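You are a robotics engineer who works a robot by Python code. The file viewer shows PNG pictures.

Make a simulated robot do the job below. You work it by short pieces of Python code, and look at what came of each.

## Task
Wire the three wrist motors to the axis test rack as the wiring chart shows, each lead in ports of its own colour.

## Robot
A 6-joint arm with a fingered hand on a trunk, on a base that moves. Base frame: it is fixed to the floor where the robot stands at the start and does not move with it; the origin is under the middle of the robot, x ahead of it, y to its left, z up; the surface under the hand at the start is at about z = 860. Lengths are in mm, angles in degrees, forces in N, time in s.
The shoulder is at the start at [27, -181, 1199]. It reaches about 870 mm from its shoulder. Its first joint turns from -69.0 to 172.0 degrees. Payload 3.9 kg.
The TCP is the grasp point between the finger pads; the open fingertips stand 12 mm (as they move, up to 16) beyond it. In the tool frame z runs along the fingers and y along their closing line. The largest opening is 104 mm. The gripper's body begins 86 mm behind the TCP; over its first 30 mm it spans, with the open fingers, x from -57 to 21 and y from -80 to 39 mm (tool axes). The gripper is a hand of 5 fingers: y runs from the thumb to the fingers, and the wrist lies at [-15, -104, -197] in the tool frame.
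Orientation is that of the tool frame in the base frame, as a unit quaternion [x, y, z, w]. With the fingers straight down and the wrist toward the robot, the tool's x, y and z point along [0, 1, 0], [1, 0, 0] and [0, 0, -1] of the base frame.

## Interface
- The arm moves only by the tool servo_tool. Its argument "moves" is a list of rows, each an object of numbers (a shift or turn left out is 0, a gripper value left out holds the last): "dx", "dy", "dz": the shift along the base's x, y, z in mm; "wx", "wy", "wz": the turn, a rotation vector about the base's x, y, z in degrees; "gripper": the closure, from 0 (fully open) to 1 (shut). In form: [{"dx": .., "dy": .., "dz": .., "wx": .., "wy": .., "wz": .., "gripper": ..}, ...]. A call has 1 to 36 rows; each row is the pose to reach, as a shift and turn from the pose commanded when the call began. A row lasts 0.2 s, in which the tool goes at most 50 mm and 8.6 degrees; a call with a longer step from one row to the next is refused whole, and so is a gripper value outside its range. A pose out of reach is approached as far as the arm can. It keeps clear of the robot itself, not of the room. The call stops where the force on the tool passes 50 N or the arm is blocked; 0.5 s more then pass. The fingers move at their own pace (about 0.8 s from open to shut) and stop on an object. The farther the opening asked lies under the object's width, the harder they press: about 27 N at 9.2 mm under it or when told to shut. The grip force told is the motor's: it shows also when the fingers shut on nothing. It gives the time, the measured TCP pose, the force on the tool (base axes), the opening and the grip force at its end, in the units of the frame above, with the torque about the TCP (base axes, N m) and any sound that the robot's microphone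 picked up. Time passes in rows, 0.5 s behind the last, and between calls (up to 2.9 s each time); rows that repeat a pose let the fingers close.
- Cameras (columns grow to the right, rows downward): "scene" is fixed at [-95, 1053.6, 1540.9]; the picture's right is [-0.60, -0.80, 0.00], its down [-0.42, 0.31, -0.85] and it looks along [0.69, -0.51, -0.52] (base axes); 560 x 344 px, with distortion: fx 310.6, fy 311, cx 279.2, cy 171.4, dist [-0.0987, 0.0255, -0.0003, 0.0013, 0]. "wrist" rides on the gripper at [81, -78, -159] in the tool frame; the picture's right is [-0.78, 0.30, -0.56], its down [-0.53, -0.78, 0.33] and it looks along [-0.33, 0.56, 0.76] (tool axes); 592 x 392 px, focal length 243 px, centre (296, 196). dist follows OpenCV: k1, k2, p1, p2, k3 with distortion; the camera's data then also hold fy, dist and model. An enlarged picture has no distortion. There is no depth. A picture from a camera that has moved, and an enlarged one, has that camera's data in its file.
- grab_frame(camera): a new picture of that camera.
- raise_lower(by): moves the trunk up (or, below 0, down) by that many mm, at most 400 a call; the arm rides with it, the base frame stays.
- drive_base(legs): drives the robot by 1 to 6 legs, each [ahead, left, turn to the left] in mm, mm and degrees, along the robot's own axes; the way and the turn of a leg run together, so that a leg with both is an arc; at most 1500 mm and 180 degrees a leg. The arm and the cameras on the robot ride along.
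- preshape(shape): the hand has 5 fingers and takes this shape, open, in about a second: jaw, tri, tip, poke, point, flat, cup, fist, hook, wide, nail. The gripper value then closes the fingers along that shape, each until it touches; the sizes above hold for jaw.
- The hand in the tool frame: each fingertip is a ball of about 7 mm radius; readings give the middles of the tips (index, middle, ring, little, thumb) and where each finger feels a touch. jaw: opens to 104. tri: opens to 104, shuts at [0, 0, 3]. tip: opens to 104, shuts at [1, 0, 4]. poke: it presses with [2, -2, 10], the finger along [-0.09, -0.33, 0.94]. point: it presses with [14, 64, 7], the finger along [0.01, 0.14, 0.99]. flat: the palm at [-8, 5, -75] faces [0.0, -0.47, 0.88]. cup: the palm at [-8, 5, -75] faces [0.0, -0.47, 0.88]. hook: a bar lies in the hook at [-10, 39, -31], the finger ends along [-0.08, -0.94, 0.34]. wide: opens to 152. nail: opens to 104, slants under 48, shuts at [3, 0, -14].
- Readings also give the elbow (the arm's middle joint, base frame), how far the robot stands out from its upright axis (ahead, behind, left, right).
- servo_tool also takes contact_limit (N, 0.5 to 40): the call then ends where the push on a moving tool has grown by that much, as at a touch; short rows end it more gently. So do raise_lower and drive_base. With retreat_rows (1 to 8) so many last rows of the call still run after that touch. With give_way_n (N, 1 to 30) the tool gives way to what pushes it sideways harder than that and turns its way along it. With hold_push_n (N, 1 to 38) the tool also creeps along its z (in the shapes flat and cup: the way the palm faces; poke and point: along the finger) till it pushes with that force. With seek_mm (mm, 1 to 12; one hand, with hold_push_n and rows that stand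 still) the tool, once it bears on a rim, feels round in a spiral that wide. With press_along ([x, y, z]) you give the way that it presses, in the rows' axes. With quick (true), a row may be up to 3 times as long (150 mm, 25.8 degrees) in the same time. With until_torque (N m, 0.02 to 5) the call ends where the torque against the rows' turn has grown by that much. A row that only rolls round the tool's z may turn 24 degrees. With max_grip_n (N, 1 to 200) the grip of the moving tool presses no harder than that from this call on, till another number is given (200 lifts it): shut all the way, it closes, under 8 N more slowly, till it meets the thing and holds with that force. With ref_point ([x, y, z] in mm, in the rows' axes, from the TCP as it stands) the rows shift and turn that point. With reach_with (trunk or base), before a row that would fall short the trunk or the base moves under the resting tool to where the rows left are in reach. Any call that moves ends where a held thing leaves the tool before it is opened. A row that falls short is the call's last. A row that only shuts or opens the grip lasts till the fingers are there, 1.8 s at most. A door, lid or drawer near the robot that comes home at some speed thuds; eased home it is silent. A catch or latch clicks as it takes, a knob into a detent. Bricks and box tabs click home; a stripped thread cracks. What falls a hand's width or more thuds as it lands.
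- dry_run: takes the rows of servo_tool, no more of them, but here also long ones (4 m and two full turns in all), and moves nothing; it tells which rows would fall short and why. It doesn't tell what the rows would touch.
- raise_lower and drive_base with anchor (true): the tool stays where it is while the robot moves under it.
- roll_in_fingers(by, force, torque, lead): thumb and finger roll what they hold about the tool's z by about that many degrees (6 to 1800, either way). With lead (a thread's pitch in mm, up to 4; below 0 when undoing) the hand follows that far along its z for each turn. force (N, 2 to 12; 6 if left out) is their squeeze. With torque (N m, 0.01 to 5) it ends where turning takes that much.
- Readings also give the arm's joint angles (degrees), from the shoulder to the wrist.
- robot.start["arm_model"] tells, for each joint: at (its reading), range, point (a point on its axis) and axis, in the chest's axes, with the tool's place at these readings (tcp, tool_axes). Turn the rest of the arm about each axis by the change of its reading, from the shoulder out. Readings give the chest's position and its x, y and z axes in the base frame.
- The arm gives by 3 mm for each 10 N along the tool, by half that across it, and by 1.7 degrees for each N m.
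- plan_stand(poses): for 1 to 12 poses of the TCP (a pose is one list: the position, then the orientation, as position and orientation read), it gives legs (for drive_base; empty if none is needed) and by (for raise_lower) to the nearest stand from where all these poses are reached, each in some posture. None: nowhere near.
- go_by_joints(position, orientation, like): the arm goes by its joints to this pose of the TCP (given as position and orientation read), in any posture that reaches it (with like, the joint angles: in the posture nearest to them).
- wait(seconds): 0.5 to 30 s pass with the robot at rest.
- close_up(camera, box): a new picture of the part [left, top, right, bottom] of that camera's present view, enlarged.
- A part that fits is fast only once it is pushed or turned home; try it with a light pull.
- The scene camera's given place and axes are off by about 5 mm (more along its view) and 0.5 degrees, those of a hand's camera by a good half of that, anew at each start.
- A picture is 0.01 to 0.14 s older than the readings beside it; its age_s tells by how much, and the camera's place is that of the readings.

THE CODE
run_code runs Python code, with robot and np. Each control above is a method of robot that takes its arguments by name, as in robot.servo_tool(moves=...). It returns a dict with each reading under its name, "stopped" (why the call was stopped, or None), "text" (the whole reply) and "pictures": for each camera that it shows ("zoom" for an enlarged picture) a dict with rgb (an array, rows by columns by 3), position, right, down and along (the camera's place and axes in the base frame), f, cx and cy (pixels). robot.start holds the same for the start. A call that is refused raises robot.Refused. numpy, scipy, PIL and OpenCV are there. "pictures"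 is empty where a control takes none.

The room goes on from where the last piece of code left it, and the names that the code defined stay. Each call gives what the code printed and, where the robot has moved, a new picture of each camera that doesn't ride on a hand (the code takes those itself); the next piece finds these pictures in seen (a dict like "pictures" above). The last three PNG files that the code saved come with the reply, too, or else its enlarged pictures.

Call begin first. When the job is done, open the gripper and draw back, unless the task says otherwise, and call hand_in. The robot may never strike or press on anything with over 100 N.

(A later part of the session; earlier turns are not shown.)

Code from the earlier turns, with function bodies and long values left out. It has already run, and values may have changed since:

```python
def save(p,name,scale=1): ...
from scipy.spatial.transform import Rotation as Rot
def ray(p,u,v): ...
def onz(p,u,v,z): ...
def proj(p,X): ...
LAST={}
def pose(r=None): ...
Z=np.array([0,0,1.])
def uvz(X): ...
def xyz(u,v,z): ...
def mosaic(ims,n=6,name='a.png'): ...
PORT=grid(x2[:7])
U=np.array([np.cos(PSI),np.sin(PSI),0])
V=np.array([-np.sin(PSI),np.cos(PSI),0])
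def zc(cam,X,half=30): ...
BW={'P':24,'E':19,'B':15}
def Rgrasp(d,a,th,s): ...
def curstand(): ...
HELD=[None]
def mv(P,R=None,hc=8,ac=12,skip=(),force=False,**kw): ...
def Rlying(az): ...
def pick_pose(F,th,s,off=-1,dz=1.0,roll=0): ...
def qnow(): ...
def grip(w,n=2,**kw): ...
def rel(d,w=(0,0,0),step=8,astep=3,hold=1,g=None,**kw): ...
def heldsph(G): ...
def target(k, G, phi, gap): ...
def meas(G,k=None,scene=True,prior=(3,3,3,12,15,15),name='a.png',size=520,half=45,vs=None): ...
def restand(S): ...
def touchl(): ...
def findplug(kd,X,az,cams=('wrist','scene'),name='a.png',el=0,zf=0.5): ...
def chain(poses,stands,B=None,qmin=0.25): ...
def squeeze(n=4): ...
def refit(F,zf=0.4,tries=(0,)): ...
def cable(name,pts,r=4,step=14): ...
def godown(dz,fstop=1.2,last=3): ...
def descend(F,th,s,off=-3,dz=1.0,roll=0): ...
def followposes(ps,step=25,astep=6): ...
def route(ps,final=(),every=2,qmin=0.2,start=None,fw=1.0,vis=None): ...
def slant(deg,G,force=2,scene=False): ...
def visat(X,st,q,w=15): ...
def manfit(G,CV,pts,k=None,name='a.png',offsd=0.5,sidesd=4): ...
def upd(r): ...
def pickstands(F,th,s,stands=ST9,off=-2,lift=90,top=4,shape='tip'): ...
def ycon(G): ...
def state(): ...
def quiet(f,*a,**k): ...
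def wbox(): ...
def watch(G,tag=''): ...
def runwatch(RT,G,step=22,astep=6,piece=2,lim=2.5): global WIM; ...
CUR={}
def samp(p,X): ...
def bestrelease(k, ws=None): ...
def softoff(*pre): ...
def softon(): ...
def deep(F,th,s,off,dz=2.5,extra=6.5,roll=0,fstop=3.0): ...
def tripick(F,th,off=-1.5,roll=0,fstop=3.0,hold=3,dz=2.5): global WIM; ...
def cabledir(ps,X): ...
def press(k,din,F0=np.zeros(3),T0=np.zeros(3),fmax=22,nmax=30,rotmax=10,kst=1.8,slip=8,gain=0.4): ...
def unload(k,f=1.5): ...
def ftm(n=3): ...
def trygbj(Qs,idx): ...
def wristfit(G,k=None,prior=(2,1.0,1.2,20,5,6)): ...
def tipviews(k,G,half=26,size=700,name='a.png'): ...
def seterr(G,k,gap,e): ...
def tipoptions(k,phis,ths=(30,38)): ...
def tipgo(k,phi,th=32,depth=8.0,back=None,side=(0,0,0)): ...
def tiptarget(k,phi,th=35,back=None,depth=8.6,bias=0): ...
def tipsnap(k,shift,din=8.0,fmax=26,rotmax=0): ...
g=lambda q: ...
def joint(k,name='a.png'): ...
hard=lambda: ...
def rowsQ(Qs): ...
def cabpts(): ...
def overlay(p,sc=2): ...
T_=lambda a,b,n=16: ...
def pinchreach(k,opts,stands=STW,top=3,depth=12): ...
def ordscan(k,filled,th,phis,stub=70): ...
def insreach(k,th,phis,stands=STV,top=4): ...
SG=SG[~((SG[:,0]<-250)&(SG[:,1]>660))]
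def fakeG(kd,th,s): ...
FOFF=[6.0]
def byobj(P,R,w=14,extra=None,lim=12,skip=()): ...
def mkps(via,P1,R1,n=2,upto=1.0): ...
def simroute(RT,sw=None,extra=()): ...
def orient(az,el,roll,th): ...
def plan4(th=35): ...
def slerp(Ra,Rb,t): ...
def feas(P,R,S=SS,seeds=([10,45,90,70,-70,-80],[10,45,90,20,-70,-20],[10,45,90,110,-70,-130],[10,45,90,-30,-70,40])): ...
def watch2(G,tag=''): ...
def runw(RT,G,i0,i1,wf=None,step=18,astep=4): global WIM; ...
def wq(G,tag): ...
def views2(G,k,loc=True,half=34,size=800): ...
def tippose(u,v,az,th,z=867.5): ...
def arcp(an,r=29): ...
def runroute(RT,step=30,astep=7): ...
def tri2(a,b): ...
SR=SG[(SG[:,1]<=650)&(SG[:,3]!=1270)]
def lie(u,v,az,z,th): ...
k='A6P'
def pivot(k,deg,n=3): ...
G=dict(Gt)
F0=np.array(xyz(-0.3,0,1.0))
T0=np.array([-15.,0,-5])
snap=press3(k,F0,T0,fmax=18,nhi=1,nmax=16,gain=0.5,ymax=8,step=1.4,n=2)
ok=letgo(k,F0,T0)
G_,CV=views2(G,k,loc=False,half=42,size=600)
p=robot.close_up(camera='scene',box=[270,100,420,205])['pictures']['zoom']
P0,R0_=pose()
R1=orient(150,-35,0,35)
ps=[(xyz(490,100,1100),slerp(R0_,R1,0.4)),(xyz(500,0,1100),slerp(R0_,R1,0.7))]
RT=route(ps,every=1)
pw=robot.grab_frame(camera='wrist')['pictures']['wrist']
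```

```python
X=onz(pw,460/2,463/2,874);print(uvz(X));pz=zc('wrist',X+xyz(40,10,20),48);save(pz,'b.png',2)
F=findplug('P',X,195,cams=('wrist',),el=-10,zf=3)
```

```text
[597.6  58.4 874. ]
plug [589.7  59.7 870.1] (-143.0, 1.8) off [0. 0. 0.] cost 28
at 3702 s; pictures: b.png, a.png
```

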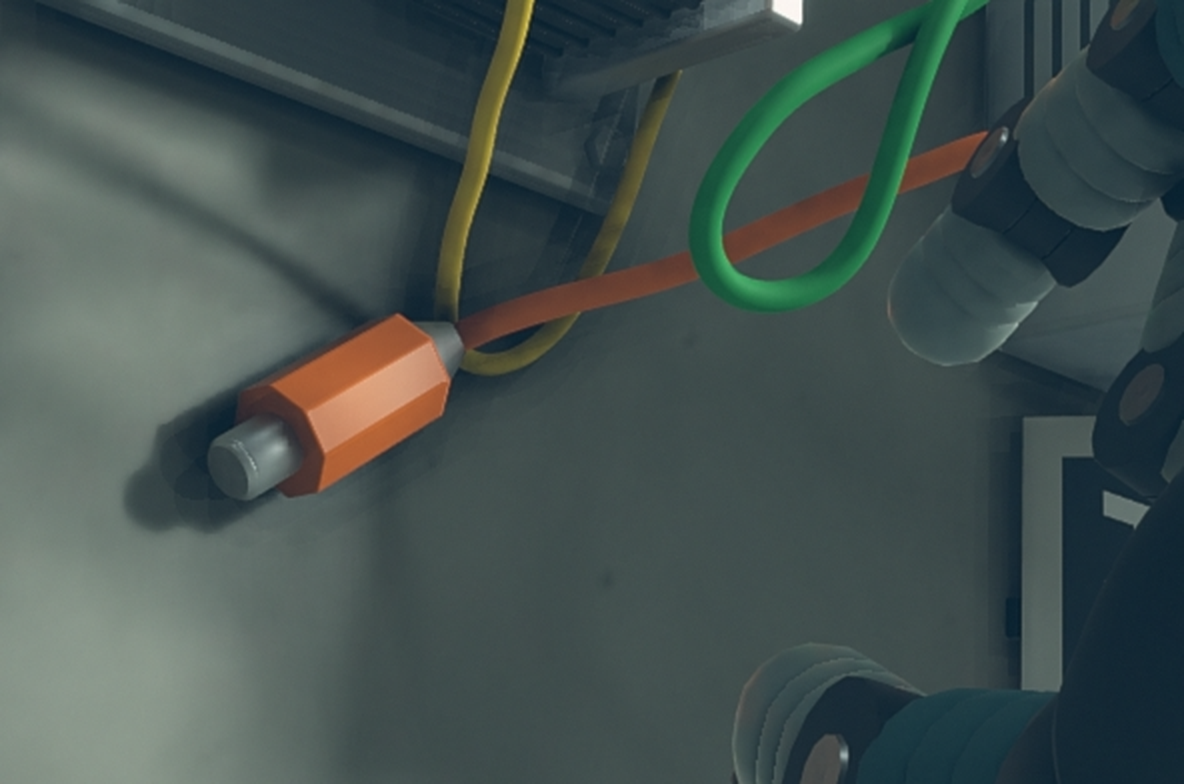

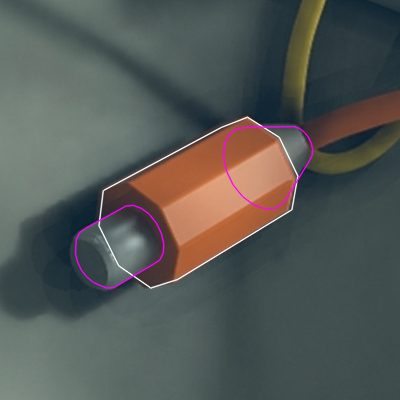

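```python
F=findplug('P',F['c'],217,cams=('wrist',),zf=0.2,name=None)
o,d=ray(p,275/2,185/2);print([uvz(o+d*t).round().tolist() for t in (1200,1250,1300,1350)])
cable('A6P',[(608,187,1008),(612,187,1040),(640,175,1075),(700,150,1095),(770,125,1080),(785,115,1050),(720,105,960),(622,82,876)],r=5)
cable('A6B',[(770,277,986),(700,230,930),(670,150,885),(650,85,865),(625,75,865),(600,110,905),(568,141,946),(547,162,980),(520,178,1004),(505,186,998)],r=3)
SRt=[tuple(s) for s in SG[(SG[:,1]<=500)&(SG[:,3]>=1270)].tolist()]
for s in (1,-1):
  for th in (-35,-25,-15,0):
    for roll in (0,15,-15):
        P,R=pick_pose(F,th,s,off=-2,dz=-1,roll=roll);o_={a_:b_[0] for a_,b_ in byobj(P,R,w=34,lim=25).items()};print(s,th,roll,o_)
```

```text
plug [588.1  59.  872.3] (-143.3, 3.0) off [0. 0. 0.] cost 22
[[782.0, 191.0, 1070.0], [811.0, 155.0, 1051.0], [839.0, 119.0, 1031.0], [868.0, 83.0, 1011.0]]
1 -35 0 {'table': 3.0, 'CA5E': 12.9, 'CA6B': 15.3}
1 -35 15 {'table': -3.2, 'CA5E': 18.3, 'CA6B': 4.8}
1 -35 -15 {'table': -2.3, 'CA5E': 15.4, 'CA6B': 17.9}
1 -25 0 {'table': 3.1, 'CA5E': -1.4, 'CA6B': 8.1}
1 -25 15 {'table': -3.1, 'CA5E': 1.2, 'CA6B': -6.1}
1 -25 -15 {'table': -2.3, 'CA5E': 7.6, 'CA6B': 18.0}
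1 -15 0 {'table': 3.3, 'CA5E': -7.1, 'CA6P': 20.9, 'CA6B': 0.2}
1 -15 15 {'table': -2.9, 'CA5E': -15.7, 'CA6P': 21.3, 'CA6B': -11.7}
1 -15 -15 {'table': -2.2, 'CA5E': 1.8, 'CA6P': 16.1, 'CA6B': 13.3}
1 0 0 {'table': 3.5, 'CA5E': -8.8, 'CA6P': 9.3, 'CA6B': -0.5}
1 0 15 {'table': -2.7, 'm6': 18.2, 'CA5E': -22.4, 'CA6P': 10.0, 'CA6B': -9.4}
1 0 -15 {'table': -2.2, 'CA5E': 4.6, 'CA6P': 2.3, 'CA6B': 4.6}
-1 -35 0 {'table': 3.9, 'CA6B': 18.8}
-1 -35 15 {'table': -2.3, 'CA6B': 10.0, 'plugA6B': 21.7}
-1 -35 -15 {'table': -2.1, 'CA6B': 16.8}
-1 -25 0 {'table': 4.0, 'CE1': 3.4, 'CA6B': 18.7}
-1 -25 15 {'table': -2.3, 'CE1': 8.0, 'CA6B': 0.0, 'plugA6B': 14.5, 'plugA6E': 18.3}
-1 -25 -15 {'table': -2.2, 'CA6B': 16.7}
-1 -15 0 {'table': 3.8, 'CE1': -12.7, 'CA5E': 12.7, 'CA6P': 14.2, 'CA6B': 18.6}
-1 -15 15 {'table': -2.2, 'CE1': -18.4, 'CA5E': 16.0, 'CA6B': -1.6, 'plugA6B': 14.2, 'plugA6E': 3.7}
-1 -15 -15 {'table': -2.4, 'CA5E': 9.6, 'CA6B': 16.6}
-1 0 0 {'table': 3.5, 'CE1': -16.0, 'CA5E': -19.7, 'CA6P': -30.5, 'CA6B': 5.4, 'plugA6P': 7.7}
-1 0 15 {'table': -2.2, 'm6': 24.7, 'A6B': 23.8, 'CE1': -18.6, 'CA5E': 3.3, 'CA6P': 0.7, 'CA6B': -15.6, 'plugA6B': -3.0, 'plugA6E': -0.6, 'plugA6P': -7.8}
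-1 0 -15 {'table': -2.7, 'CA5E': -11.3, 'CA6P': -4.5, 'CA6B': 12.4}
at 3702 s; pictures: 4909_zoom.png
```

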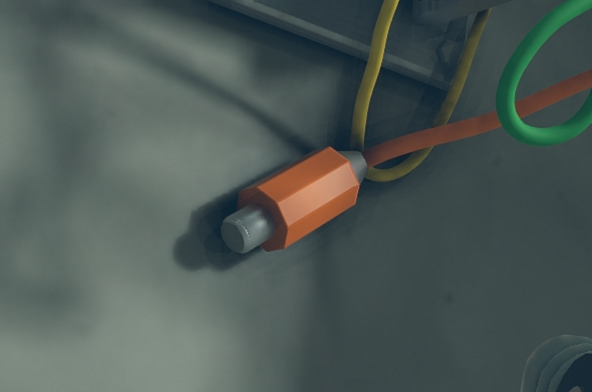

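```python
def lie2(u,v,az,z,th,s=-1,off=-2):
    P,R=pick_pose(dict(kd='P',c=xyz(u,v,872),R=Rlying(az)),th,s,off=off,dz=-1);return P+Z*z,R
P,R=pick_pose(F,-35,-1,off=-2,dz=-1)
ps2=[lie2(580,10,225,10,-35),lie2(590,-50,240,10,-35),lie2(590,-50,240,0,-20),lie2(590,-50,240,0,-3),lie2(600,-70,275,10,-3),lie2(625,-80,310,10,-3),lie2(650,-75,345,10,-3),lie2(660,-60,380,10,-3),lie2(660,-60,380,80,-3)]
print([{a_:b_[0] for a_,b_ in byobj(*x,w=17,lim=25,skip=('table',)).items()} for x in ps2])
Pa=P-R[:,2]*90
print(byobj(Pa,R,w=34,lim=25),byobj(P+Z*31,R,w=34,lim=25))
A=chain([(Pa,R),(P,R)],SRt);A=[x for x in A if x['qs'][0][4]<0];print([(x['st'],round(float(x['qual']),2),x['qs'][1].round().astype(int).tolist()) for x in A[:6]])
for x in A[:3]:
    RT=route(ps2,every=1,start=(np.array(x['st']),x['qs'][1],(P,R)))
Fx=dict(kd='P',c=xyz(660,-60,872),R=Rlying(20));A2,P2,R2=pickstands(Fx,28,1,stands=SRt,off=-7,top=3)
```

```text
[{}, {}, {}, {}, {}, {}, {}, {}, {}]
{} {'CA6B': (16.6, 'CA6B_13', 8)}
[((-200.0, 125.0, 42.0, 1340.0), 0.96, [22, 25, 52, -21, -47, 114]), ((-40.0, 275.0, 30.0, 1340.0), 0.95, [-9, 31, 90, -13, -52, 114]), ((-200.0, 200.0, 42.0, 1340.0), 0.94, [15, 33, 56, -11, -44, 113]), ((-200.0, 275.0, 42.0, 1340.0), 0.93, [8, 41, 56, -2, -39, 113]), ((-200.0, 200.0, 42.0, 1270.0), 0.9, [11, 40, 73, -2, -57, 111]), ((-200.0, 125.0, 42.0, 1270.0), 0.87, [20, 30, 70, -12, -60, 108])]
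route 1.35 path 0.70 final 0.99 [(5, [20.0, 200.0, 30.0, 1340.0]), (7, [125.0, 200.0, 30.0, 1340.0])] [  3.  65.  82. 102. -90. -86.]
route 1.41 path 0.70 final 0.99 [(6, [20.0, 200.0, 30.0, 1340.0]), (7, [125.0, 200.0, 30.0, 1340.0])] [  3.  65.  82. 102. -90. -86.]
route 1.33 path 0.70 final 0.99 [(3, [-40.0, 125.0, 30.0, 1270.0]), (7, [125.0, 200.0, 30.0, 1340.0])] [  3.  65.  82. 102. -90. -86.]
th 28 s 1 (56.3, 'CA5E_17', 48) 78
    (125.0, 350.0, 15.0, 1340.0) 1.11 [-13.0, 38.0, 93.0, -6.0, -58.0, 113.0]
    (125.0, 350.0, 15.0, 1340.0) 1.11 [-13.0, 38.0, 93.0, -6.0, -58.0, 113.0]
    (-40.0, 350.0, 30.0, 1340.0) 1.11 [2.0, 45.0, 63.0, 3.0, -49.0, 113.0]
at 3702 s; pictures: none, as the robot has not moved
```

```python
a=A[1];grip(BW['P']+10,max_grip_n=200)
travel(a['st'],Pa+Z*10,R,a['qs'][0])
mv(P+Z*31-R[:,2]*10,R,hc=3,ac=8,skip=('table',),step=20);mv(P+Z*31,R,hc=3,ac=8,skip=('table',),step=20);upd(robot.wait(seconds=0.5))
F2=refit(F);pw=robot.grab_frame(camera='wrist')['pictures']['wrist'];mosaic(F2['ims']+[pw['rgb']],name='a.png')
```

```text
stand [ -42.5  272.    29.9 1341.9]
path n 38 bad 0 hand 59 arm 137 self 137 sv 0.05 uvz [495. -28. 958.] [ 551.  116. 1301.] q [-27.  53. 112.  -3. -62. 131.]
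at [ -42.  272.   30. 1342.] [-27.5  53.7 111.8  -3.1 -61.4 132.3]
refit [592.3  61.2 872.3] (-142.0, -0.0) d [-4.6  0.7  0.  -0.4  0.   1.3] cost 7
at 3732 s; pictures: scene, a.png
```

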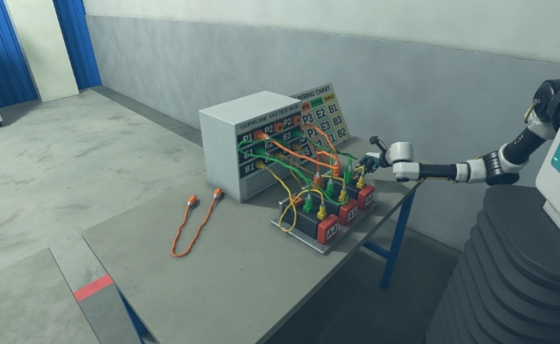

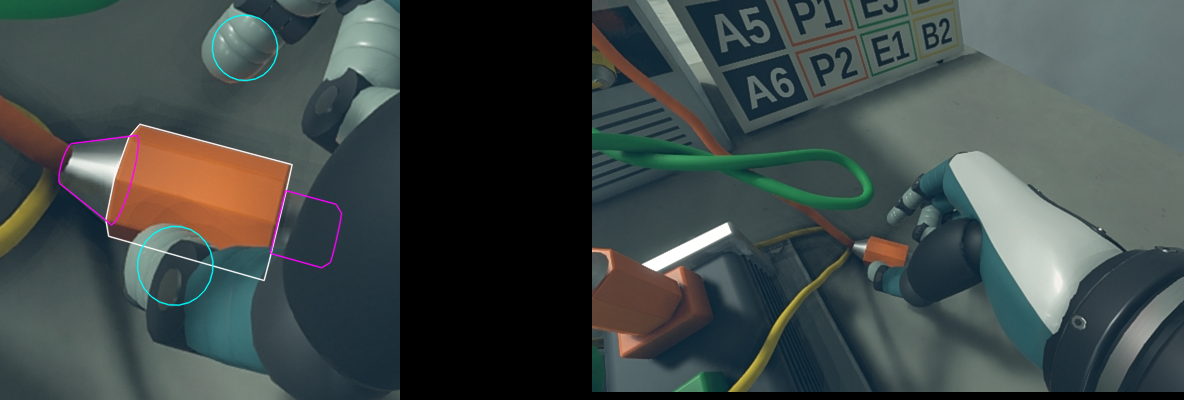

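```python
descend(F2,-35,-1,off=-2,dz=-0.5);squeeze();rel([0,0,10],hold=2,step=5)
G=meas(F2,None,scene=False,size=400,name=None);WIM=[];G=watch(G,'pick');print(state(),touchl())
for x in ps2[:2]: mv(x[0]+Z*2,x[1],hc=2,step=12,astep=4,skip=('table',));G=watch(G,'d')
left=godown(14,fstop=1.2,last=6);print(left,LAST['mean force'],uvz(pose()[0]))
G=quiet(meas,G,None,scene=False,name=None)
G=slant(32,G,force=3);G=watch(G,'s1');print(state(),touchl())
p=robot.close_up(camera='scene',box=[290,110,440,215])['pictures']['zoom'];save(p,'b.png',2);mosaic(WIM,name='c.png')
```

```text
down: z 875.9 (aim 874.4) left 0.0 F [-0.3 -0.1  0.1] 
  grip w 16.2 gf 27.1 F [-0.3, 0.5, 0.2] [0.5, 16.2, 4.4] [0.2, -17.0, 3.6] ['touch: [[0.6, 12.7, 3.6], -, -, -, [0.0, -12.1, 3.2]]']
in hand c [-2.1  0.3  2.4] theta -33.8 side 2.0 | sd [0.2 0.4 0.8 4.8 1.3 0.7] cost 6
  pick ct [-1.4 -0.4  1.1] th -34 side 2 beyond [-1.7 -1.2] gf 27 F [ 0.  -0.5 -0.1] cost 6
gf 26.6 w 16.2 I [ 0.5 16.2  4.4] M [ -7.6  -2.6 -59.1] T [  0.2 -17.    3.6] ['touch: [[1.3, 11.3, 4.1], -, -, -, [0.0, -11.8, 2.9]]']
  d ct [-1.4 -0.4  1.3] th -33 side 2 beyond [-1.6 -1.1] gf 27 F [0.5 0.2 0.4] cost 6
  d ct [-1.7 -0.4  1.4] th -34 side 2 beyond [-1.3 -0.8] gf 27 F [-0.9  0.7  0.2] cost 2
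1 [-0.84, 0.43, 3.59] [591.1 -49.8 875.7]
  slanted F [-0.11, -0.04, 0.4] gf 2.9
in hand c [-1.1 -1.8  1.6] theta -3.6 side -1.5 | sd [0.5 0.7 1.4 3.5 0.9 0.6] cost 3
[589.7 -48.5 872.2] (-121.4, 0.6)
  s1 ct [-1.2 -1.8  1.7] th -4 side -2 beyond [-2.8 -1. ] gf 3 F [0.2 0.5 0.6] cost 2
gf 2.9 w 18.9 I [ 1.2 15.8  4.6] M [ -7.8  -2.9 -53.6] T [  0.8 -19.3   2.8] ['touch: [[1.3, 10.8, 3.7], -, -, -, [0.5, -12.5, 3.1]]']
at 3757 s; pictures: scene, b.png, c.png
```

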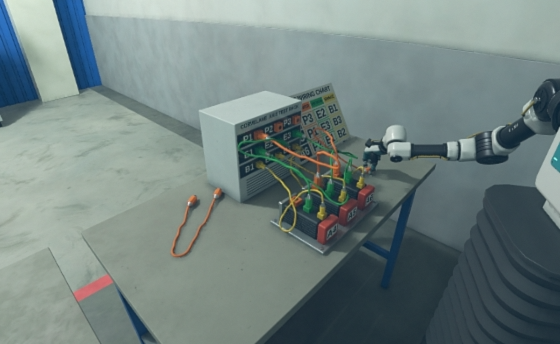

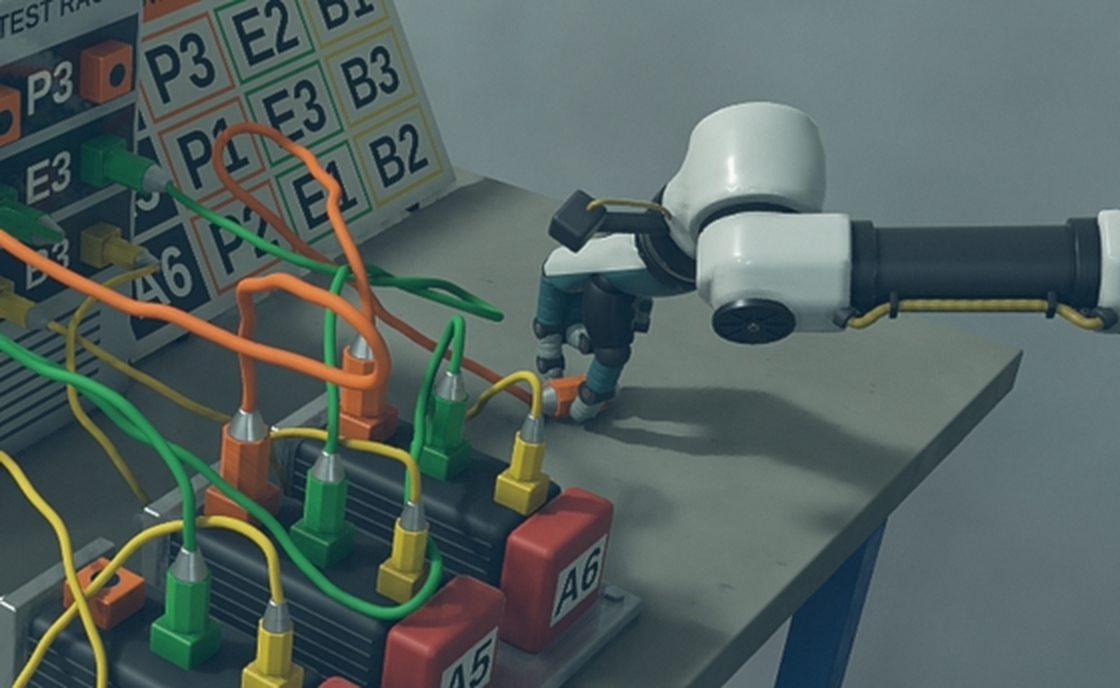

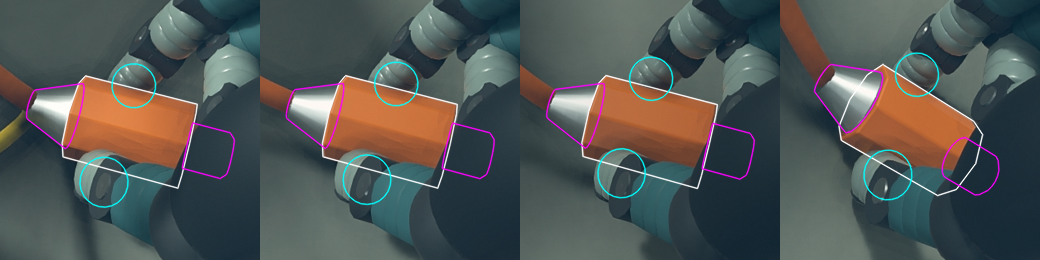

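```python
for az in (-30,-15,0):
    Fx=dict(kd='P',c=xyz(650,-70,872),R=Rlying(az));print(az,end=' ');A2,P2,R2=pickstands(Fx,28,1,stands=SRt,off=-7,top=3,lift=60)
```

```text
-30 th 28 s 1 (-9.3, 'CA5E_17', 47) 0
-15 th 28 s 1 (6.2, 'CA5E_15', 47) 0
0 th 28 s 1 (35.9, 'CA5E_16', 47) 61
    (20.0, 275.0, 30.0, 1340.0) 0.66 [-2.0, 36.0, 81.0, -9.0, -79.0, 133.0]
    (20.0, 275.0, 30.0, 1270.0) 0.66 [-6.0, 46.0, 95.0, 0.0, -89.0, 135.0]
    (20.0, 350.0, 30.0, 1340.0) 0.66 [-9.0, 46.0, 78.0, 0.0, -70.0, 136.0]
at 3757 s; pictures: none, as the robot has not moved
```

```python
k='P2';FOFF[0]=2;softoff('A6P')
for th in (42,55):
  for phi in (-45,-20,0,20,45):
    P_,R_=target(k,fakeG('P',th,-1),phi,-13);b,bq=feas(P_,R_,S=SR,seeds=([10,45,90,70,-70,-80],[10,45,90,20,-70,-20],[10,45,90,110,-70,-130]));j=b.argmax()
    print(th,phi,{a_:b_[0] for a_,b_ in byobj(P_,R_,w=19,skip=(k,),lim=25).items()},'%.2f n%d'%(b[j],(b>0.5).sum()),SR[j],bq[j].round(),visat(PORT[k]-U*8,SR[j],bq[j]))
softon()
```

```text
42 -45 {'rack': 19.6, 'P1': 21.3, 'CA4E': -6.3, 'CE2': -4.3, 'plugP1': 20.1} 1.13 n26 [  80.  575.   30. 1340.] [ 15.  59.  98.  43. -82. -83.] False
42 -20 {'rack': 19.6, 'CA4E': 4.5, 'CE2': 7.1} 1.50 n70 [  20.  500.   30. 1340.] [ 33.  49.  81.  53. -78. -87.] False
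42 0 {'rack': 19.6, 'CA4E': 15.8, 'CE2': 18.8} 1.85 n90 [  20.  425.   30. 1340.] [ 31.  48.  83.  67. -67. -80.] False
42 20 {'rack': 20.1, 'CA4E': 22.3} 1.76 n102 [  20.  275.   30. 1340.] [ 34.  33.  83.  64. -56. -74.] True
42 45 {'rack': 19.6, 'CA4E': 23.3, 'CA5E': 20.3} 1.28 n94 [  80.  500.   15. 1340.] [  35.   44.   60.  120.  -64. -105.] True
55 -45 {'CA4E': -8.8, 'CE2': -6.5, 'plugP1': 20.4} 1.20 n44 [  80.  500.   30. 1340.] [ 12.  51. 106.  32. -78. -86.] False
55 -20 {'CA4E': -0.2, 'CE2': 2.6} 1.93 n85 [ -40.  425.   30. 1340.] [  42.   36.   71.   41.  -67. -100.] True
55 0 {'CA4E': 12.8, 'CE2': 15.6} 2.08 n105 [  80.  500.   15. 1340.] [ 28.  39.  92.  66. -62. -93.] True
55 20 {'CA4E': 20.8, 'CE2': 24.1, 'CA5E': 24.2} 1.83 n107 [ 125.  575.    0. 1340.] [  37.   31.   76.   88.  -66. -107.] True
55 45 {'CA4E': 21.5, 'CE2': 24.7, 'CE1': 16.8, 'CA5E': -9.7} 0.89 n81 [  80.  575.   15. 1340.] [  29.   50.   56.  136.  -59. -123.] True
at 3757 s; pictures: none, as the robot has not moved
```

```python
upd(robot.servo_tool(moves=[{'gripper':1}]*4,max_grip_n=27));upd(robot.wait(seconds=1.0));rel([0,0,10],step=5,hold=1)
ps=[lie2(600,-70,275,12,-3),lie2(610,-85,310,12,-3),lie2(610,-85,310,0,-3),lie2(610,-85,310,0,20),lie2(610,-85,310,0,42)]
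print([{a_:b_[0] for a_,b_ in byobj(*x,w=17,lim=25).items()} for x in ps])
RT=route(ps,every=2);simroute(RT)
G=runpart(RT,G,0,2,step=12,astep=5,piece=1)
if 2 in dict(RT['sw']): restand(dict(RT['sw'])[2])
left=godown(15,fstop=1.2,last=7);print(left,LAST['mean force'],uvz(pose()[0]))
G=quiet(meas,G,None,scene=False,name=None);WIM=[]
G=slant(23,G,force=3);G=watch(G,'s1');G=slant(22,G,force=3);G=watch(G,'s2');print(state(),touchl())
p=robot.close_up(camera='scene',box=[290,110,440,215])['pictures']['zoom'];save(p,'b.png',2);mosaic(WIM,name='c.png')
```

```text
[{'table': 15.6}, {'table': 15.6}, {'table': 3.6}, {'table': 3.2}, {'table': 3.0}]
route 1.80 path 0.70 final 1.34 [] [-14.  46.  79.   0. -25.   4.]
 p0 arm (89.9, 'CA5E_16', 19) sv 0.21 mg 54 self 145 [-11.  58.  80.  48. -38.  25.]
 p1 arm (134.6, 'table', 19) sv 0.15 mg 33 self 193 [ 10.  57.  55.  87. -56. -50.]
 p2 arm (123.3, 'table', 19) sv 0.14 mg 29 self 187 [ 13.  56.  51.  86. -57. -53.]
 p3 arm (119.4, 'table', 19) sv 0.14 mg 29 self 187 [-11.  57.  79.  54. -32. -23.]
 p4 arm (82.8, 'table', 15) sv 0.19 mg 52 self 146 [-14.  46.  79.   0. -25.   4.]
follow: hand 13 arm 92 self 145 sv 0.21 mg 54
  0 ct [-2.  -1.2  1.3] th -5 side -0 beyond [-2.7 -1.7] gf 27 F [ 0.2  0.5 -0.2] cost 7
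follow: hand 13 arm 135 self 193 sv 0.15 mg 33
  1 ct [-2.2 -1.2  1.1] th -5 side -0 beyond [-2.9 -1.9] gf 27 F [-0.2 -0.1 -0.2] cost 11
3 [-0.12, -0.27, 1.36] [609.1 -83.5 874.3]
  slanted F [0.35, 0.46, 0.88] gf 3.6
in hand c [-2.5 -3.2  0.9] theta 15.1 side -2.5 | sd [0.  0.4 0.4 1.8 0.9 0.9] cost 15
[606.9 -85.  875. ] (-52.5, 4.9)
  s1 ct [-4.5 -1.8  4.2] th 14 side -3 beyond [-1.9 -0.1] gf 4 F [-0.3  0.8  0.3] cost 16
  slanted F [0.16, 0.05, 1.0] gf 2.7
in hand c [-5.4 -3.6  6.1] theta 35.7 side -8.0 | sd [1.1 1.2 0.6 1.7 0.9 1.8] cost 29
[609.7 -87.9 871.4] (-58.2, 6.1)
  s2 ct [-9.  -1.8 11.5] th 34 side -10 beyond [0.4 1.8] gf 3 F [ 0.5 -0.1  1.2] cost 29
gf 2.7 w 16.7 I [-0.1 15.6  5. ] M [ -7.8  -2.2 -54.3] T [  0.2 -19.1   3.1] ['touch: [[-0.3, 11.2, 4.4], -, -, -, [0.3, -12.6, 3.4]]']
at 3785 s; pictures: scene, b.png, c.png
```

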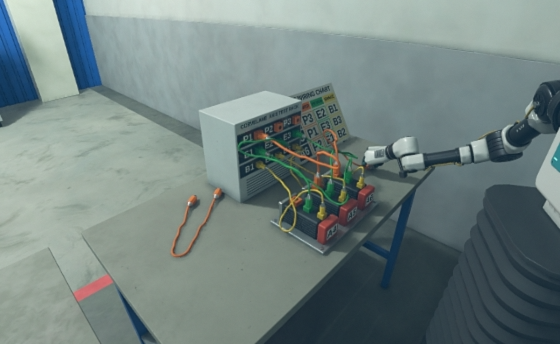

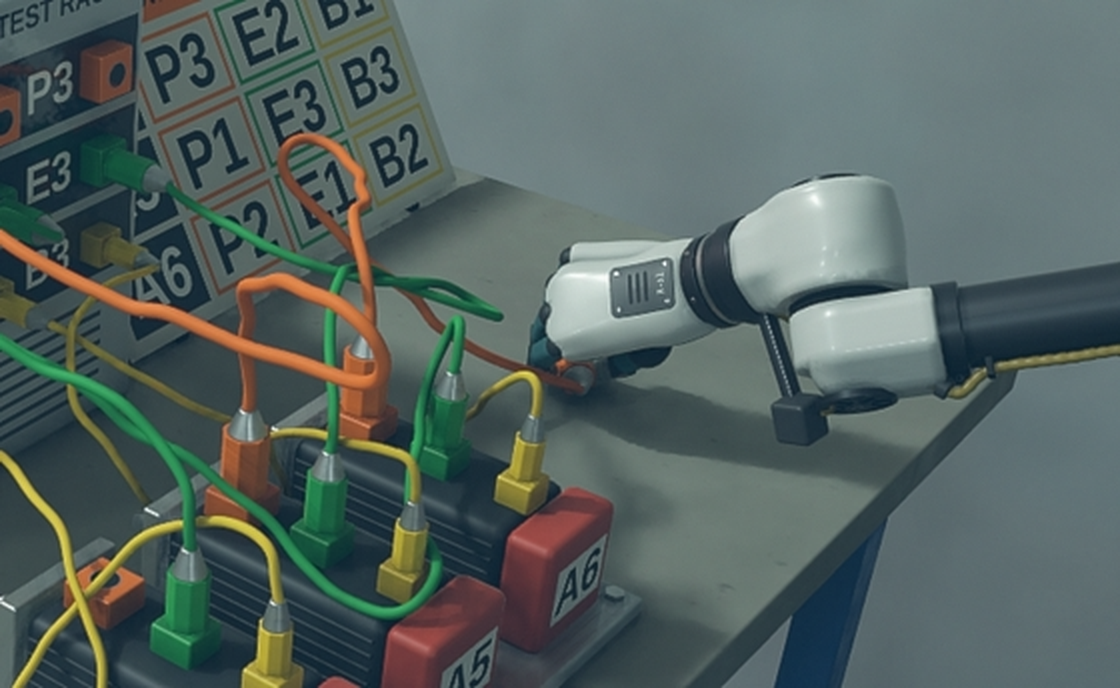

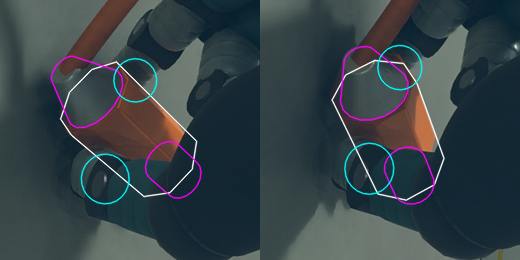

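```python
upd(robot.servo_tool(moves=[{'gripper':1}]*4,max_grip_n=27));upd(robot.wait(seconds=1.0));print(state(),touchl())
rel([0,0,12],step=4,hold=1);print(state(),touchl())
G=dict(G,ct=np.array([-2.,-0.7,3.5]),Rt=fakeG('P',37,-1)['Rt']);HELD[0]=heldsph(G)
def orientm(az,el,roll,th):
    d=np.cos(np.radians(el))*(U*np.cos(np.radians(az))+V*np.sin(np.radians(az)))+Z*np.sin(np.radians(el))
    h=U*np.cos(np.radians(az))+V*np.sin(np.radians(az));a0=-Z*np.cos(np.radians(el))+h*np.sin(np.radians(el));ah=np.cross(h,-Z)
    return Rgrasp(d,a0*np.cos(np.radians(roll))+ah*np.sin(np.radians(roll)),th,-1)
k='P2';phi=15;P_,R_=target(k,G,phi,45);print(uvz(P_),np.degrees(Rot.from_matrix(orientm(0,0,15,37)@R_.T).magnitude()))
L=[((612,-80,950),310,0),((625,-65,1040),312,0),((655,-25,1130),322,3),((690,50,1185),337,8),((715,145,1185),352,12),((725,225,1150),360,15)]
ps=[(xyz(*p_),orientm(az,0,ro,37)) for p_,az,ro in L]+[(P_,R_)]
softoff('A6P');print([{a_:b_[0] for a_,b_ in byobj(*x,w=17,lim=25).items()} for x in ps])
RT=route(ps,[target(k,G,phi,-16)],every=1,vis=1);simroute(RT,extra=[target(k,G,phi,-16)])
G=runw(RT,G,0,3,wf=wq)
p=robot.close_up(camera='scene',box=[290,80,440,185])['pictures']['zoom'];save(p,'b.png',2)
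```

```text
gf 27.0 w 14.3 I [ 0.3 14.4  4.3] M [ -8.3  -2.3 -58.2] T [ -0.2 -17.7   2.7] ['touch: [[-0.2, 11.9, 3.8], -, -, -, [-0.1, -12.3, 3.0]]']
gf 27.2 w 14.2 I [ 0.3 14.4  4.3] M [ -8.3  -2.3 -58.2] T [ -0.2 -17.7   2.7] ['touch: [[-0.1, 11.5, 4.5], -, -, -, [-0.1, -12.4, 2.9]]']
[ 728.2  277.3 1104.2] 0.0
[{}, {}, {}, {}, {}, {}, {'CA4E': 22.1}]
route 1.65 path 0.70 final 1.27 [(0, [20.0, 275.0, 15.0, 1270.0])] [ 61.   9.  63.  47. -75. -80.]
sw0 arm (94.3, 'table', 15) sv 0.22 mg 42 self 116 [ -5.  41. 102.  13. -46. -21.]
 p0 arm (104.8, 'table', 19) sv 0.21 mg 35 self 116 [ -3.  52. 109.  25. -54. -15.]
 p1 arm (137.8, 'CA5E_16', 19) sv 0.14 mg 29 self 171 [  5.  60. 115.  35. -64. -15.]
 p2 arm (182.9, 'CA5E_15', 19) sv 0.14 mg 29 self 185 [ 26.  53. 113.  46. -77. -31.]
 p3 arm (176.3, 'table', 5) sv 0.19 mg 28 self 146 [ 44.  39. 104.  52. -87. -47.]
 p4 arm (147.4, 'CA6B_21', 5) sv 0.29 mg 26 self 117 [ 52.  27.  95.  55. -89. -59.]
 p5 arm (113.3, 'CA6B_21', 5) sv 0.38 mg 26 self 91 [ 52.  17.  88.  54. -86. -67.]
 p6 arm (85.8, 'CA6B_21', 8) sv 0.41 mg 29 self 64 [ 49.   9.  86.  46. -82. -71.]
 p7 arm (78.6, 'rack', 19) sv 0.28 mg 32 self 64 [ 61.   9.  63.  47. -75. -80.]
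follow: hand 13 arm 107 self 116 sv 0.23 mg 36
   0 gf 26.6 w 14.2 I [ 0.3 14.4  4.3] M [ -8.3  -2.3 -58.2] T [ -0.2 -17.7   2.7] ['touch: [[0.5, 11.8, 4.1], -, -, -, [-0.4, -12.3, 3.5]]'] [0.1 0.8 0.1]
CHECK gf 26.6 w 14.2 I [ 0.3 14.4  4.3] M [ -8.3  -2.3 -58.2] T [ -0.2 -17.7   2.7] [0.0, 0.8, 0.1]
at 3797 s; pictures: scene, c.png, b.png
```

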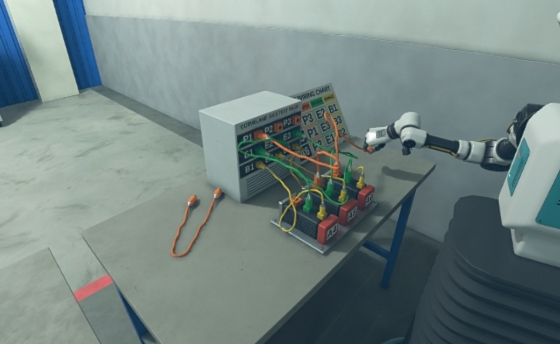

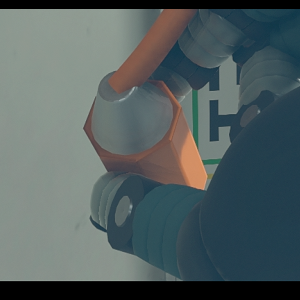

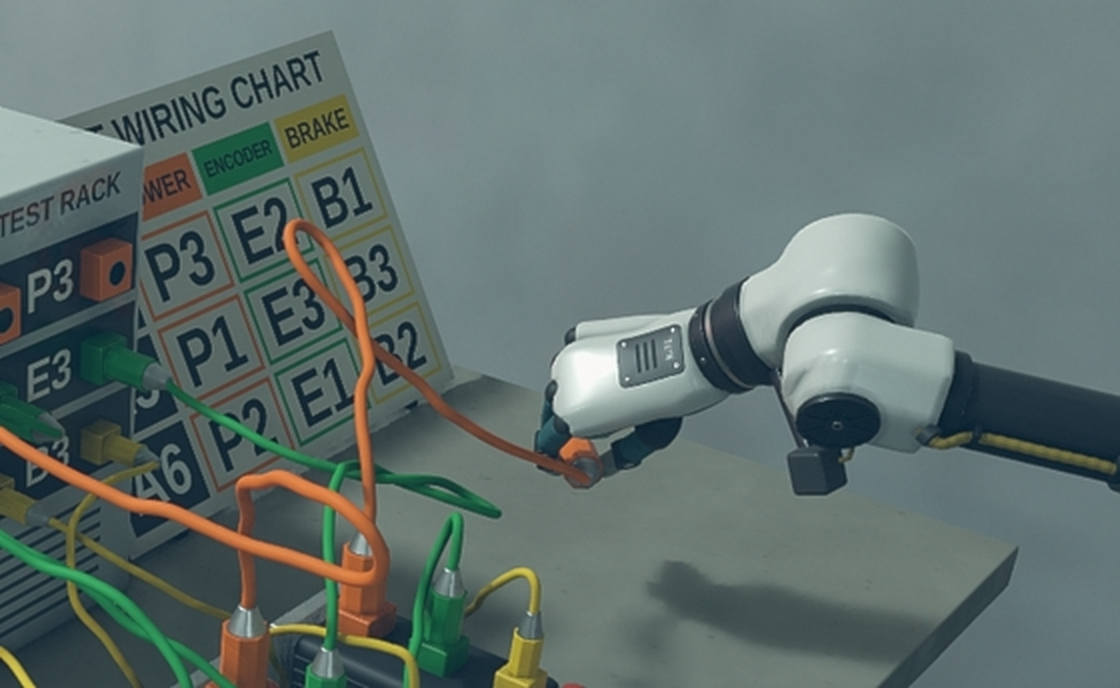

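```python
def runw(RT,G,i0,i1,wf=None,step=18,astep=4,box=None):
    global WIM,SIM;WIM=[];SIM=[];sw=dict(RT['sw']);wf=wf or watch2
    try:
        for i in range(i0,i1):
            if i in sw:
                quiet(restand,sw[i]);e=np.array(curstand())-sw[i];assert not LAST['stopped'] and np.hypot(e[0],e[1])<30,curstand()
            followposes(RT['ps'][i:i+1],step=step,astep=astep);G=wf(G,str(i));CUR['G']=G
            if box: SIM.append(robot.close_up(camera='scene',box=box)['pictures']['zoom']['rgb'])
            if LAST['grasp_force']<8 or LAST['grip_width']<BW[G['kd']]-13 or np.linalg.norm(LAST['force'])>3.5: print('CHECK',state(),LAST['force']);break
    finally:
        if WIM: mosaic(WIM,name='c.png')
        if SIM: mosaic(SIM,n=3,name='b.png')
    return G
G=runw(RT,G,1,4,wf=wq,box=[270,65,440,170])
```

```text
follow: hand 80 arm 140 self 165 sv 0.17 mg 30
   1 gf 26.7 w 14.2 I [ 0.3 14.4  4.3] M [ -8.3  -2.3 -58.2] T [ -0.2 -17.7   2.7] ['touch: [[-0.4, 12.4, 3.5], -, -, -, [0.1, -12.7, 2.7]]'] [ 0.4 -0.5 -0.5]
follow: hand 102 arm 185 self 176 sv 0.15 mg 29
   2 gf 26.9 w 14.2 I [ 0.3 14.4  4.3] M [ -8.3  -2.3 -58.2] T [ -0.2 -17.7   2.7] ['touch: [[-0.3, 12.8, 3.6], -, -, -, [0.4, -12.0, 3.3]]'] [ 0.4 -0.7 -0.6]
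follow: hand 124 arm 176 self 141 sv 0.20 mg 28
   3 gf 27.1 w 14.2 I [ 0.3 14.4  4.3] M [ -8.3  -2.3 -58.2] T [ -0.2 -17.7   2.7] ['touch: [[-0.1, 12.6, 3.4], -, -, -, [0.1, -11.6, 3.3]]'] [ 0.5  0.6 -0.9]
at 3808 s; pictures: scene, c.png, b.png
```

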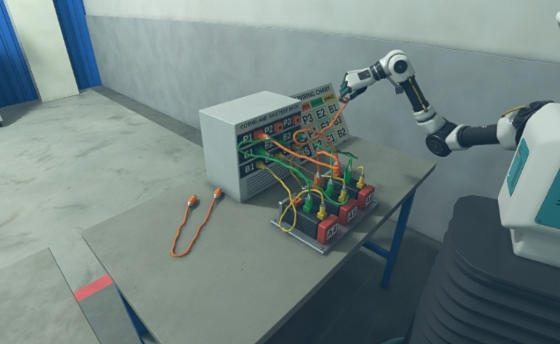

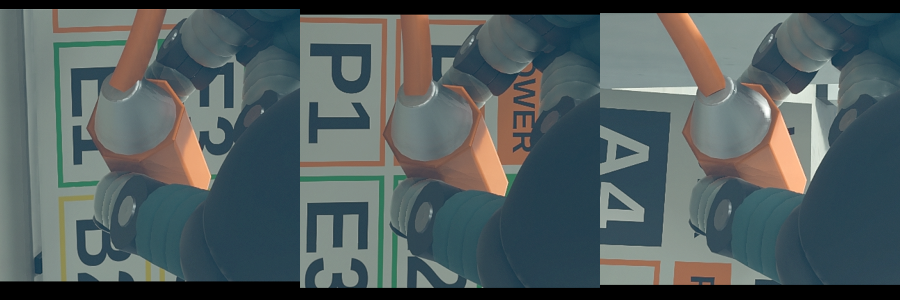

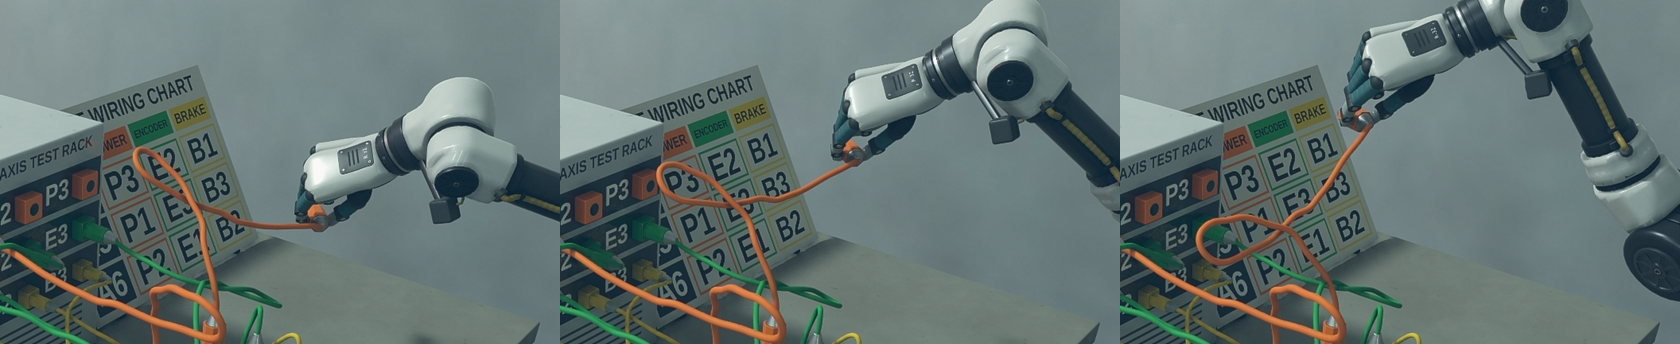

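```python
G=runw(RT,G,4,7,wf=wq,box=[230,65,400,190],step=14)
G,CV=views2(G,k,half=50)
```

```text
follow: hand 70 arm 147 self 117 sv 0.29 mg 26
   4 gf 27.1 w 14.2 I [ 0.3 14.4  4.3] M [ -8.3  -2.3 -58.2] T [ -0.2 -17.7   2.7] ['touch: [[-0.2, 12.4, 3.4], -, -, -, [1.1, -11.6, 3.3]]'] [-0.1 -0.3 -0.8]
follow: hand 58 arm 115 self 91 sv 0.38 mg 26
   5 gf 26.3 w 14.2 I [ 0.3 14.4  4.3] M [ -8.3  -2.3 -58.2] T [ -0.2 -17.7   2.7] ['touch: [[0.5, 11.8, 4.0], -, -, -, [0.4, -11.7, 2.9]]'] [ 0.6 -0.8 -1.2]
follow: hand 17 arm 87 self 65 sv 0.41 mg 29
   6 gf 27.2 w 14.2 I [ 0.3 14.4  4.3] M [ -8.3  -2.3 -58.2] T [ -0.2 -17.7   2.7] ['touch: [[-0.1, 12.1, 4.0], -, -, -, [-0.1, -12.1, 2.9]]'] [ 0.5 -0.5 -0.1]
  loc ['A4P'] tcp shift [0.3 0.5 0.8] sd [1.1 0.9 1.3] rms 0.00
  view 0 {'top': [305.0, 233.0], 'base': [344.0, 301.0], 'face': [425.0, 444.0], 'tip': [449.0, 487.0]} port [516. 624.]
  view 1 {'top': [636.0, 486.0], 'base': [548.0, 454.0], 'face': [328.0, 374.0], 'tip': [250.0, 345.0]} port [ -6. 251.]
  predicted gap 45.8 err [-0.   1.7  0.7]
at 3815 s; pictures: scene, c.png, b.png, a.png
```

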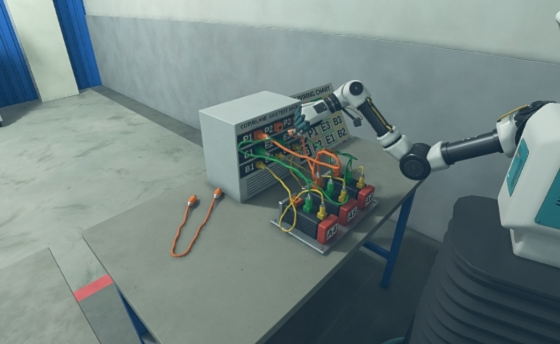

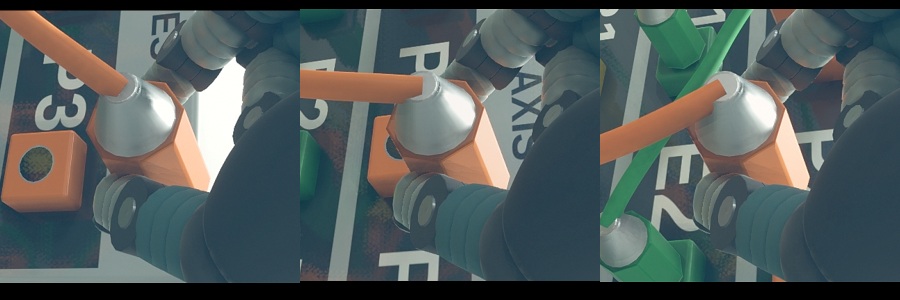

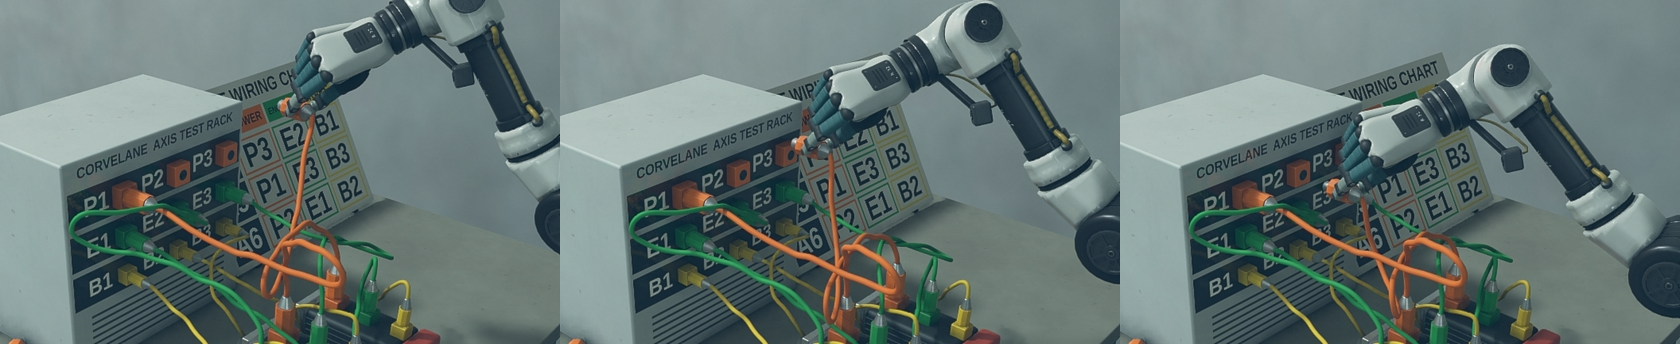

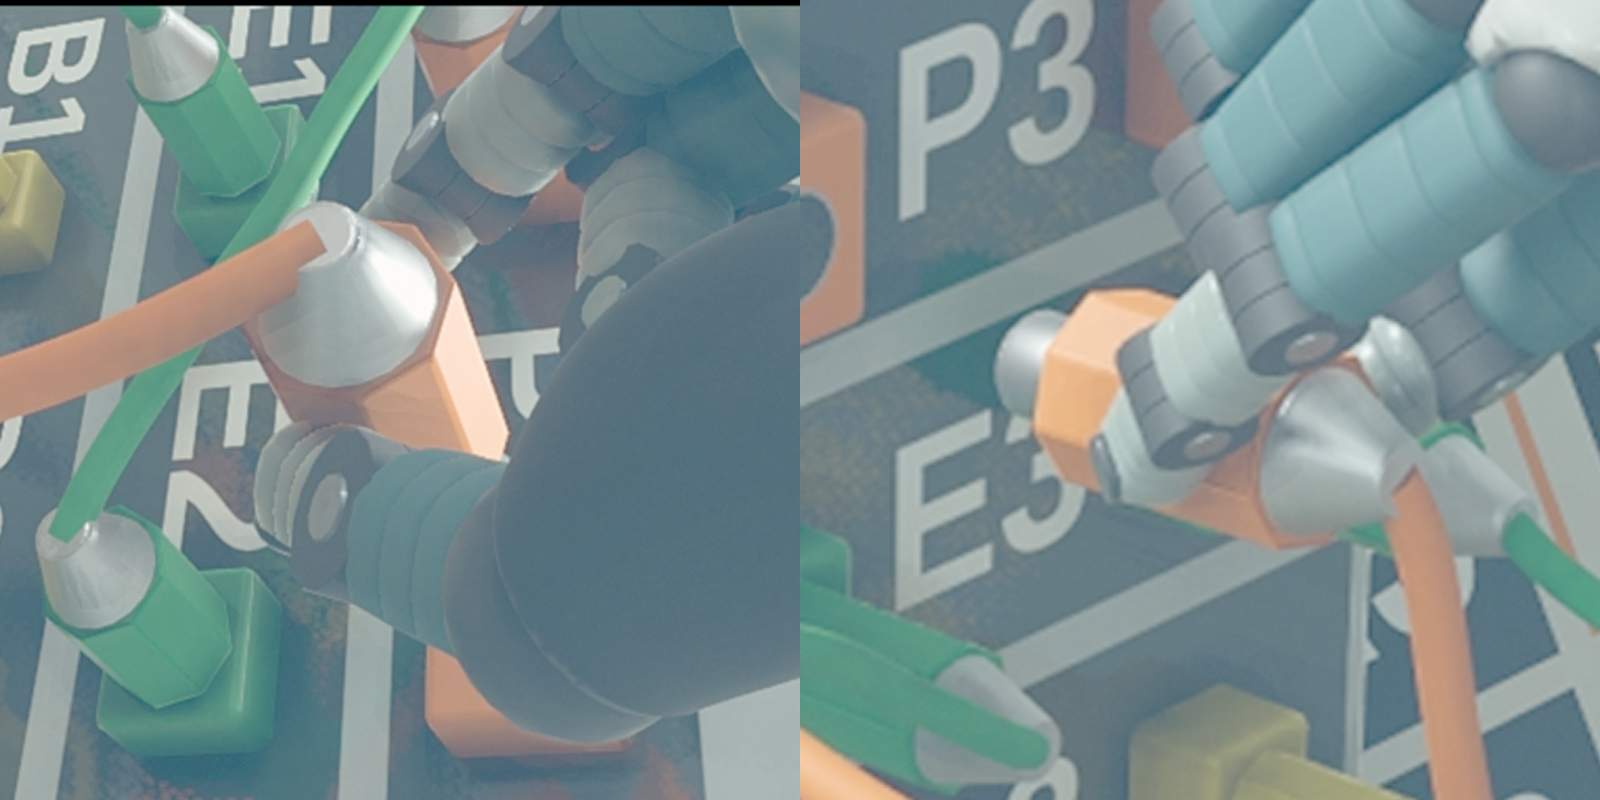

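```python
import inspect
G=manfit(G,CV,[(0,'top',322,232,1.5),(0,'base',348,302,1.5),(1,'top',608,477,1.2),(1,'base',532,452,1.2),(1,'face',322,385,1.0),(1,'tip',245,360,0.8)],k,sidesd=15,offsd=1.5,name='a.png')
print(state())
```

```text
in hand c [-3.  -1.   5.8] theta 39.9 side -4.1 | sd [1.4 1.1 0.9 1.1 1.6] cost 0
  tip-port uvz [-43.7   0.   -2.5] axis [100.  -6.  -7.] tilt 5.0
   res [-0.1 -0.1  0.1  0.1  0.4  0.1 -0.4 -0.1 -0.3 -0.1  0.2  0.1] off [-0.   0.   0.1]
gf 27.2 w 14.2 I [ 0.3 14.4  4.3] M [ -8.3  -2.3 -58.2] T [ -0.2 -17.7   2.7]
at 3815 s; pictures: a.png
```

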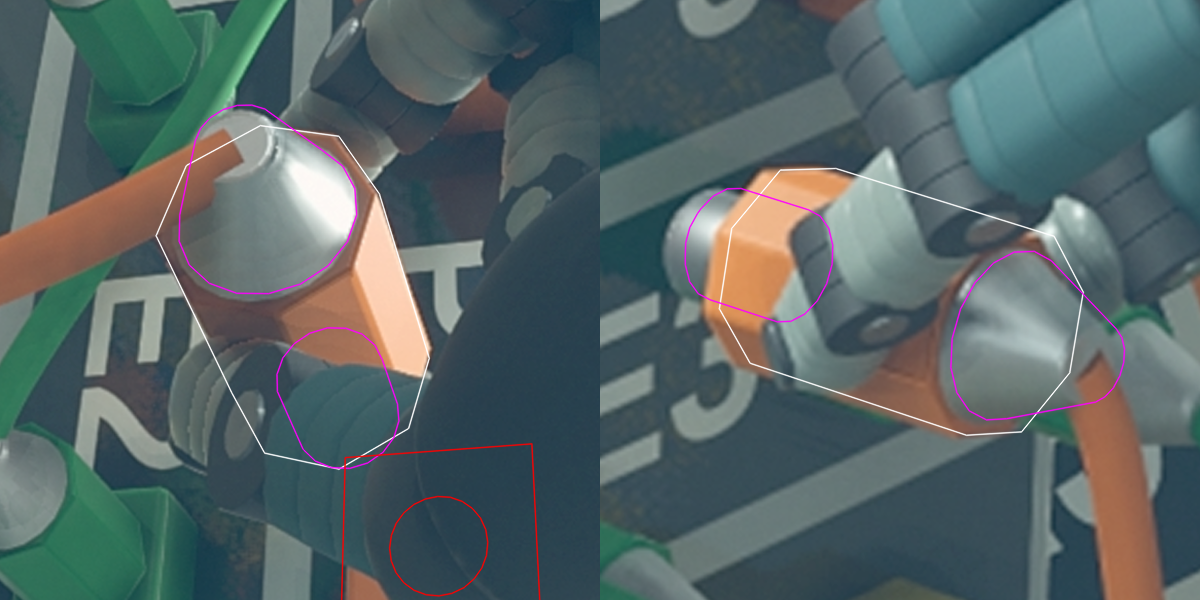

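```python
G=manfit(G,CV,[(0,'top',320,234,1.5),(0,'base',348,302,1.5),(1,'top',592,474,1.0),(1,'base',519,449,1.0),(1,'face',306,383,1.0),(1,'tip',227,358,0.8)],k,sidesd=15,offsd=1.5,name='a.png')
```

```text
in hand c [-3.9 -0.1  7.2] theta 39.9 side -3.5 | sd [1.4 1.1 0.9 1.  1.5] cost 1
  tip-port uvz [-41.9   1.3  -2.4] axis [100.  -5.  -6.] tilt 4.5
   res [ 0.1 -0.1  0.2  0.2  0.7  0.2 -0.7  0.  -0.4 -0.1  0.3  0.1] off [ 0.2 -0.1  0.5]
at 3815 s; pictures: a.png
```

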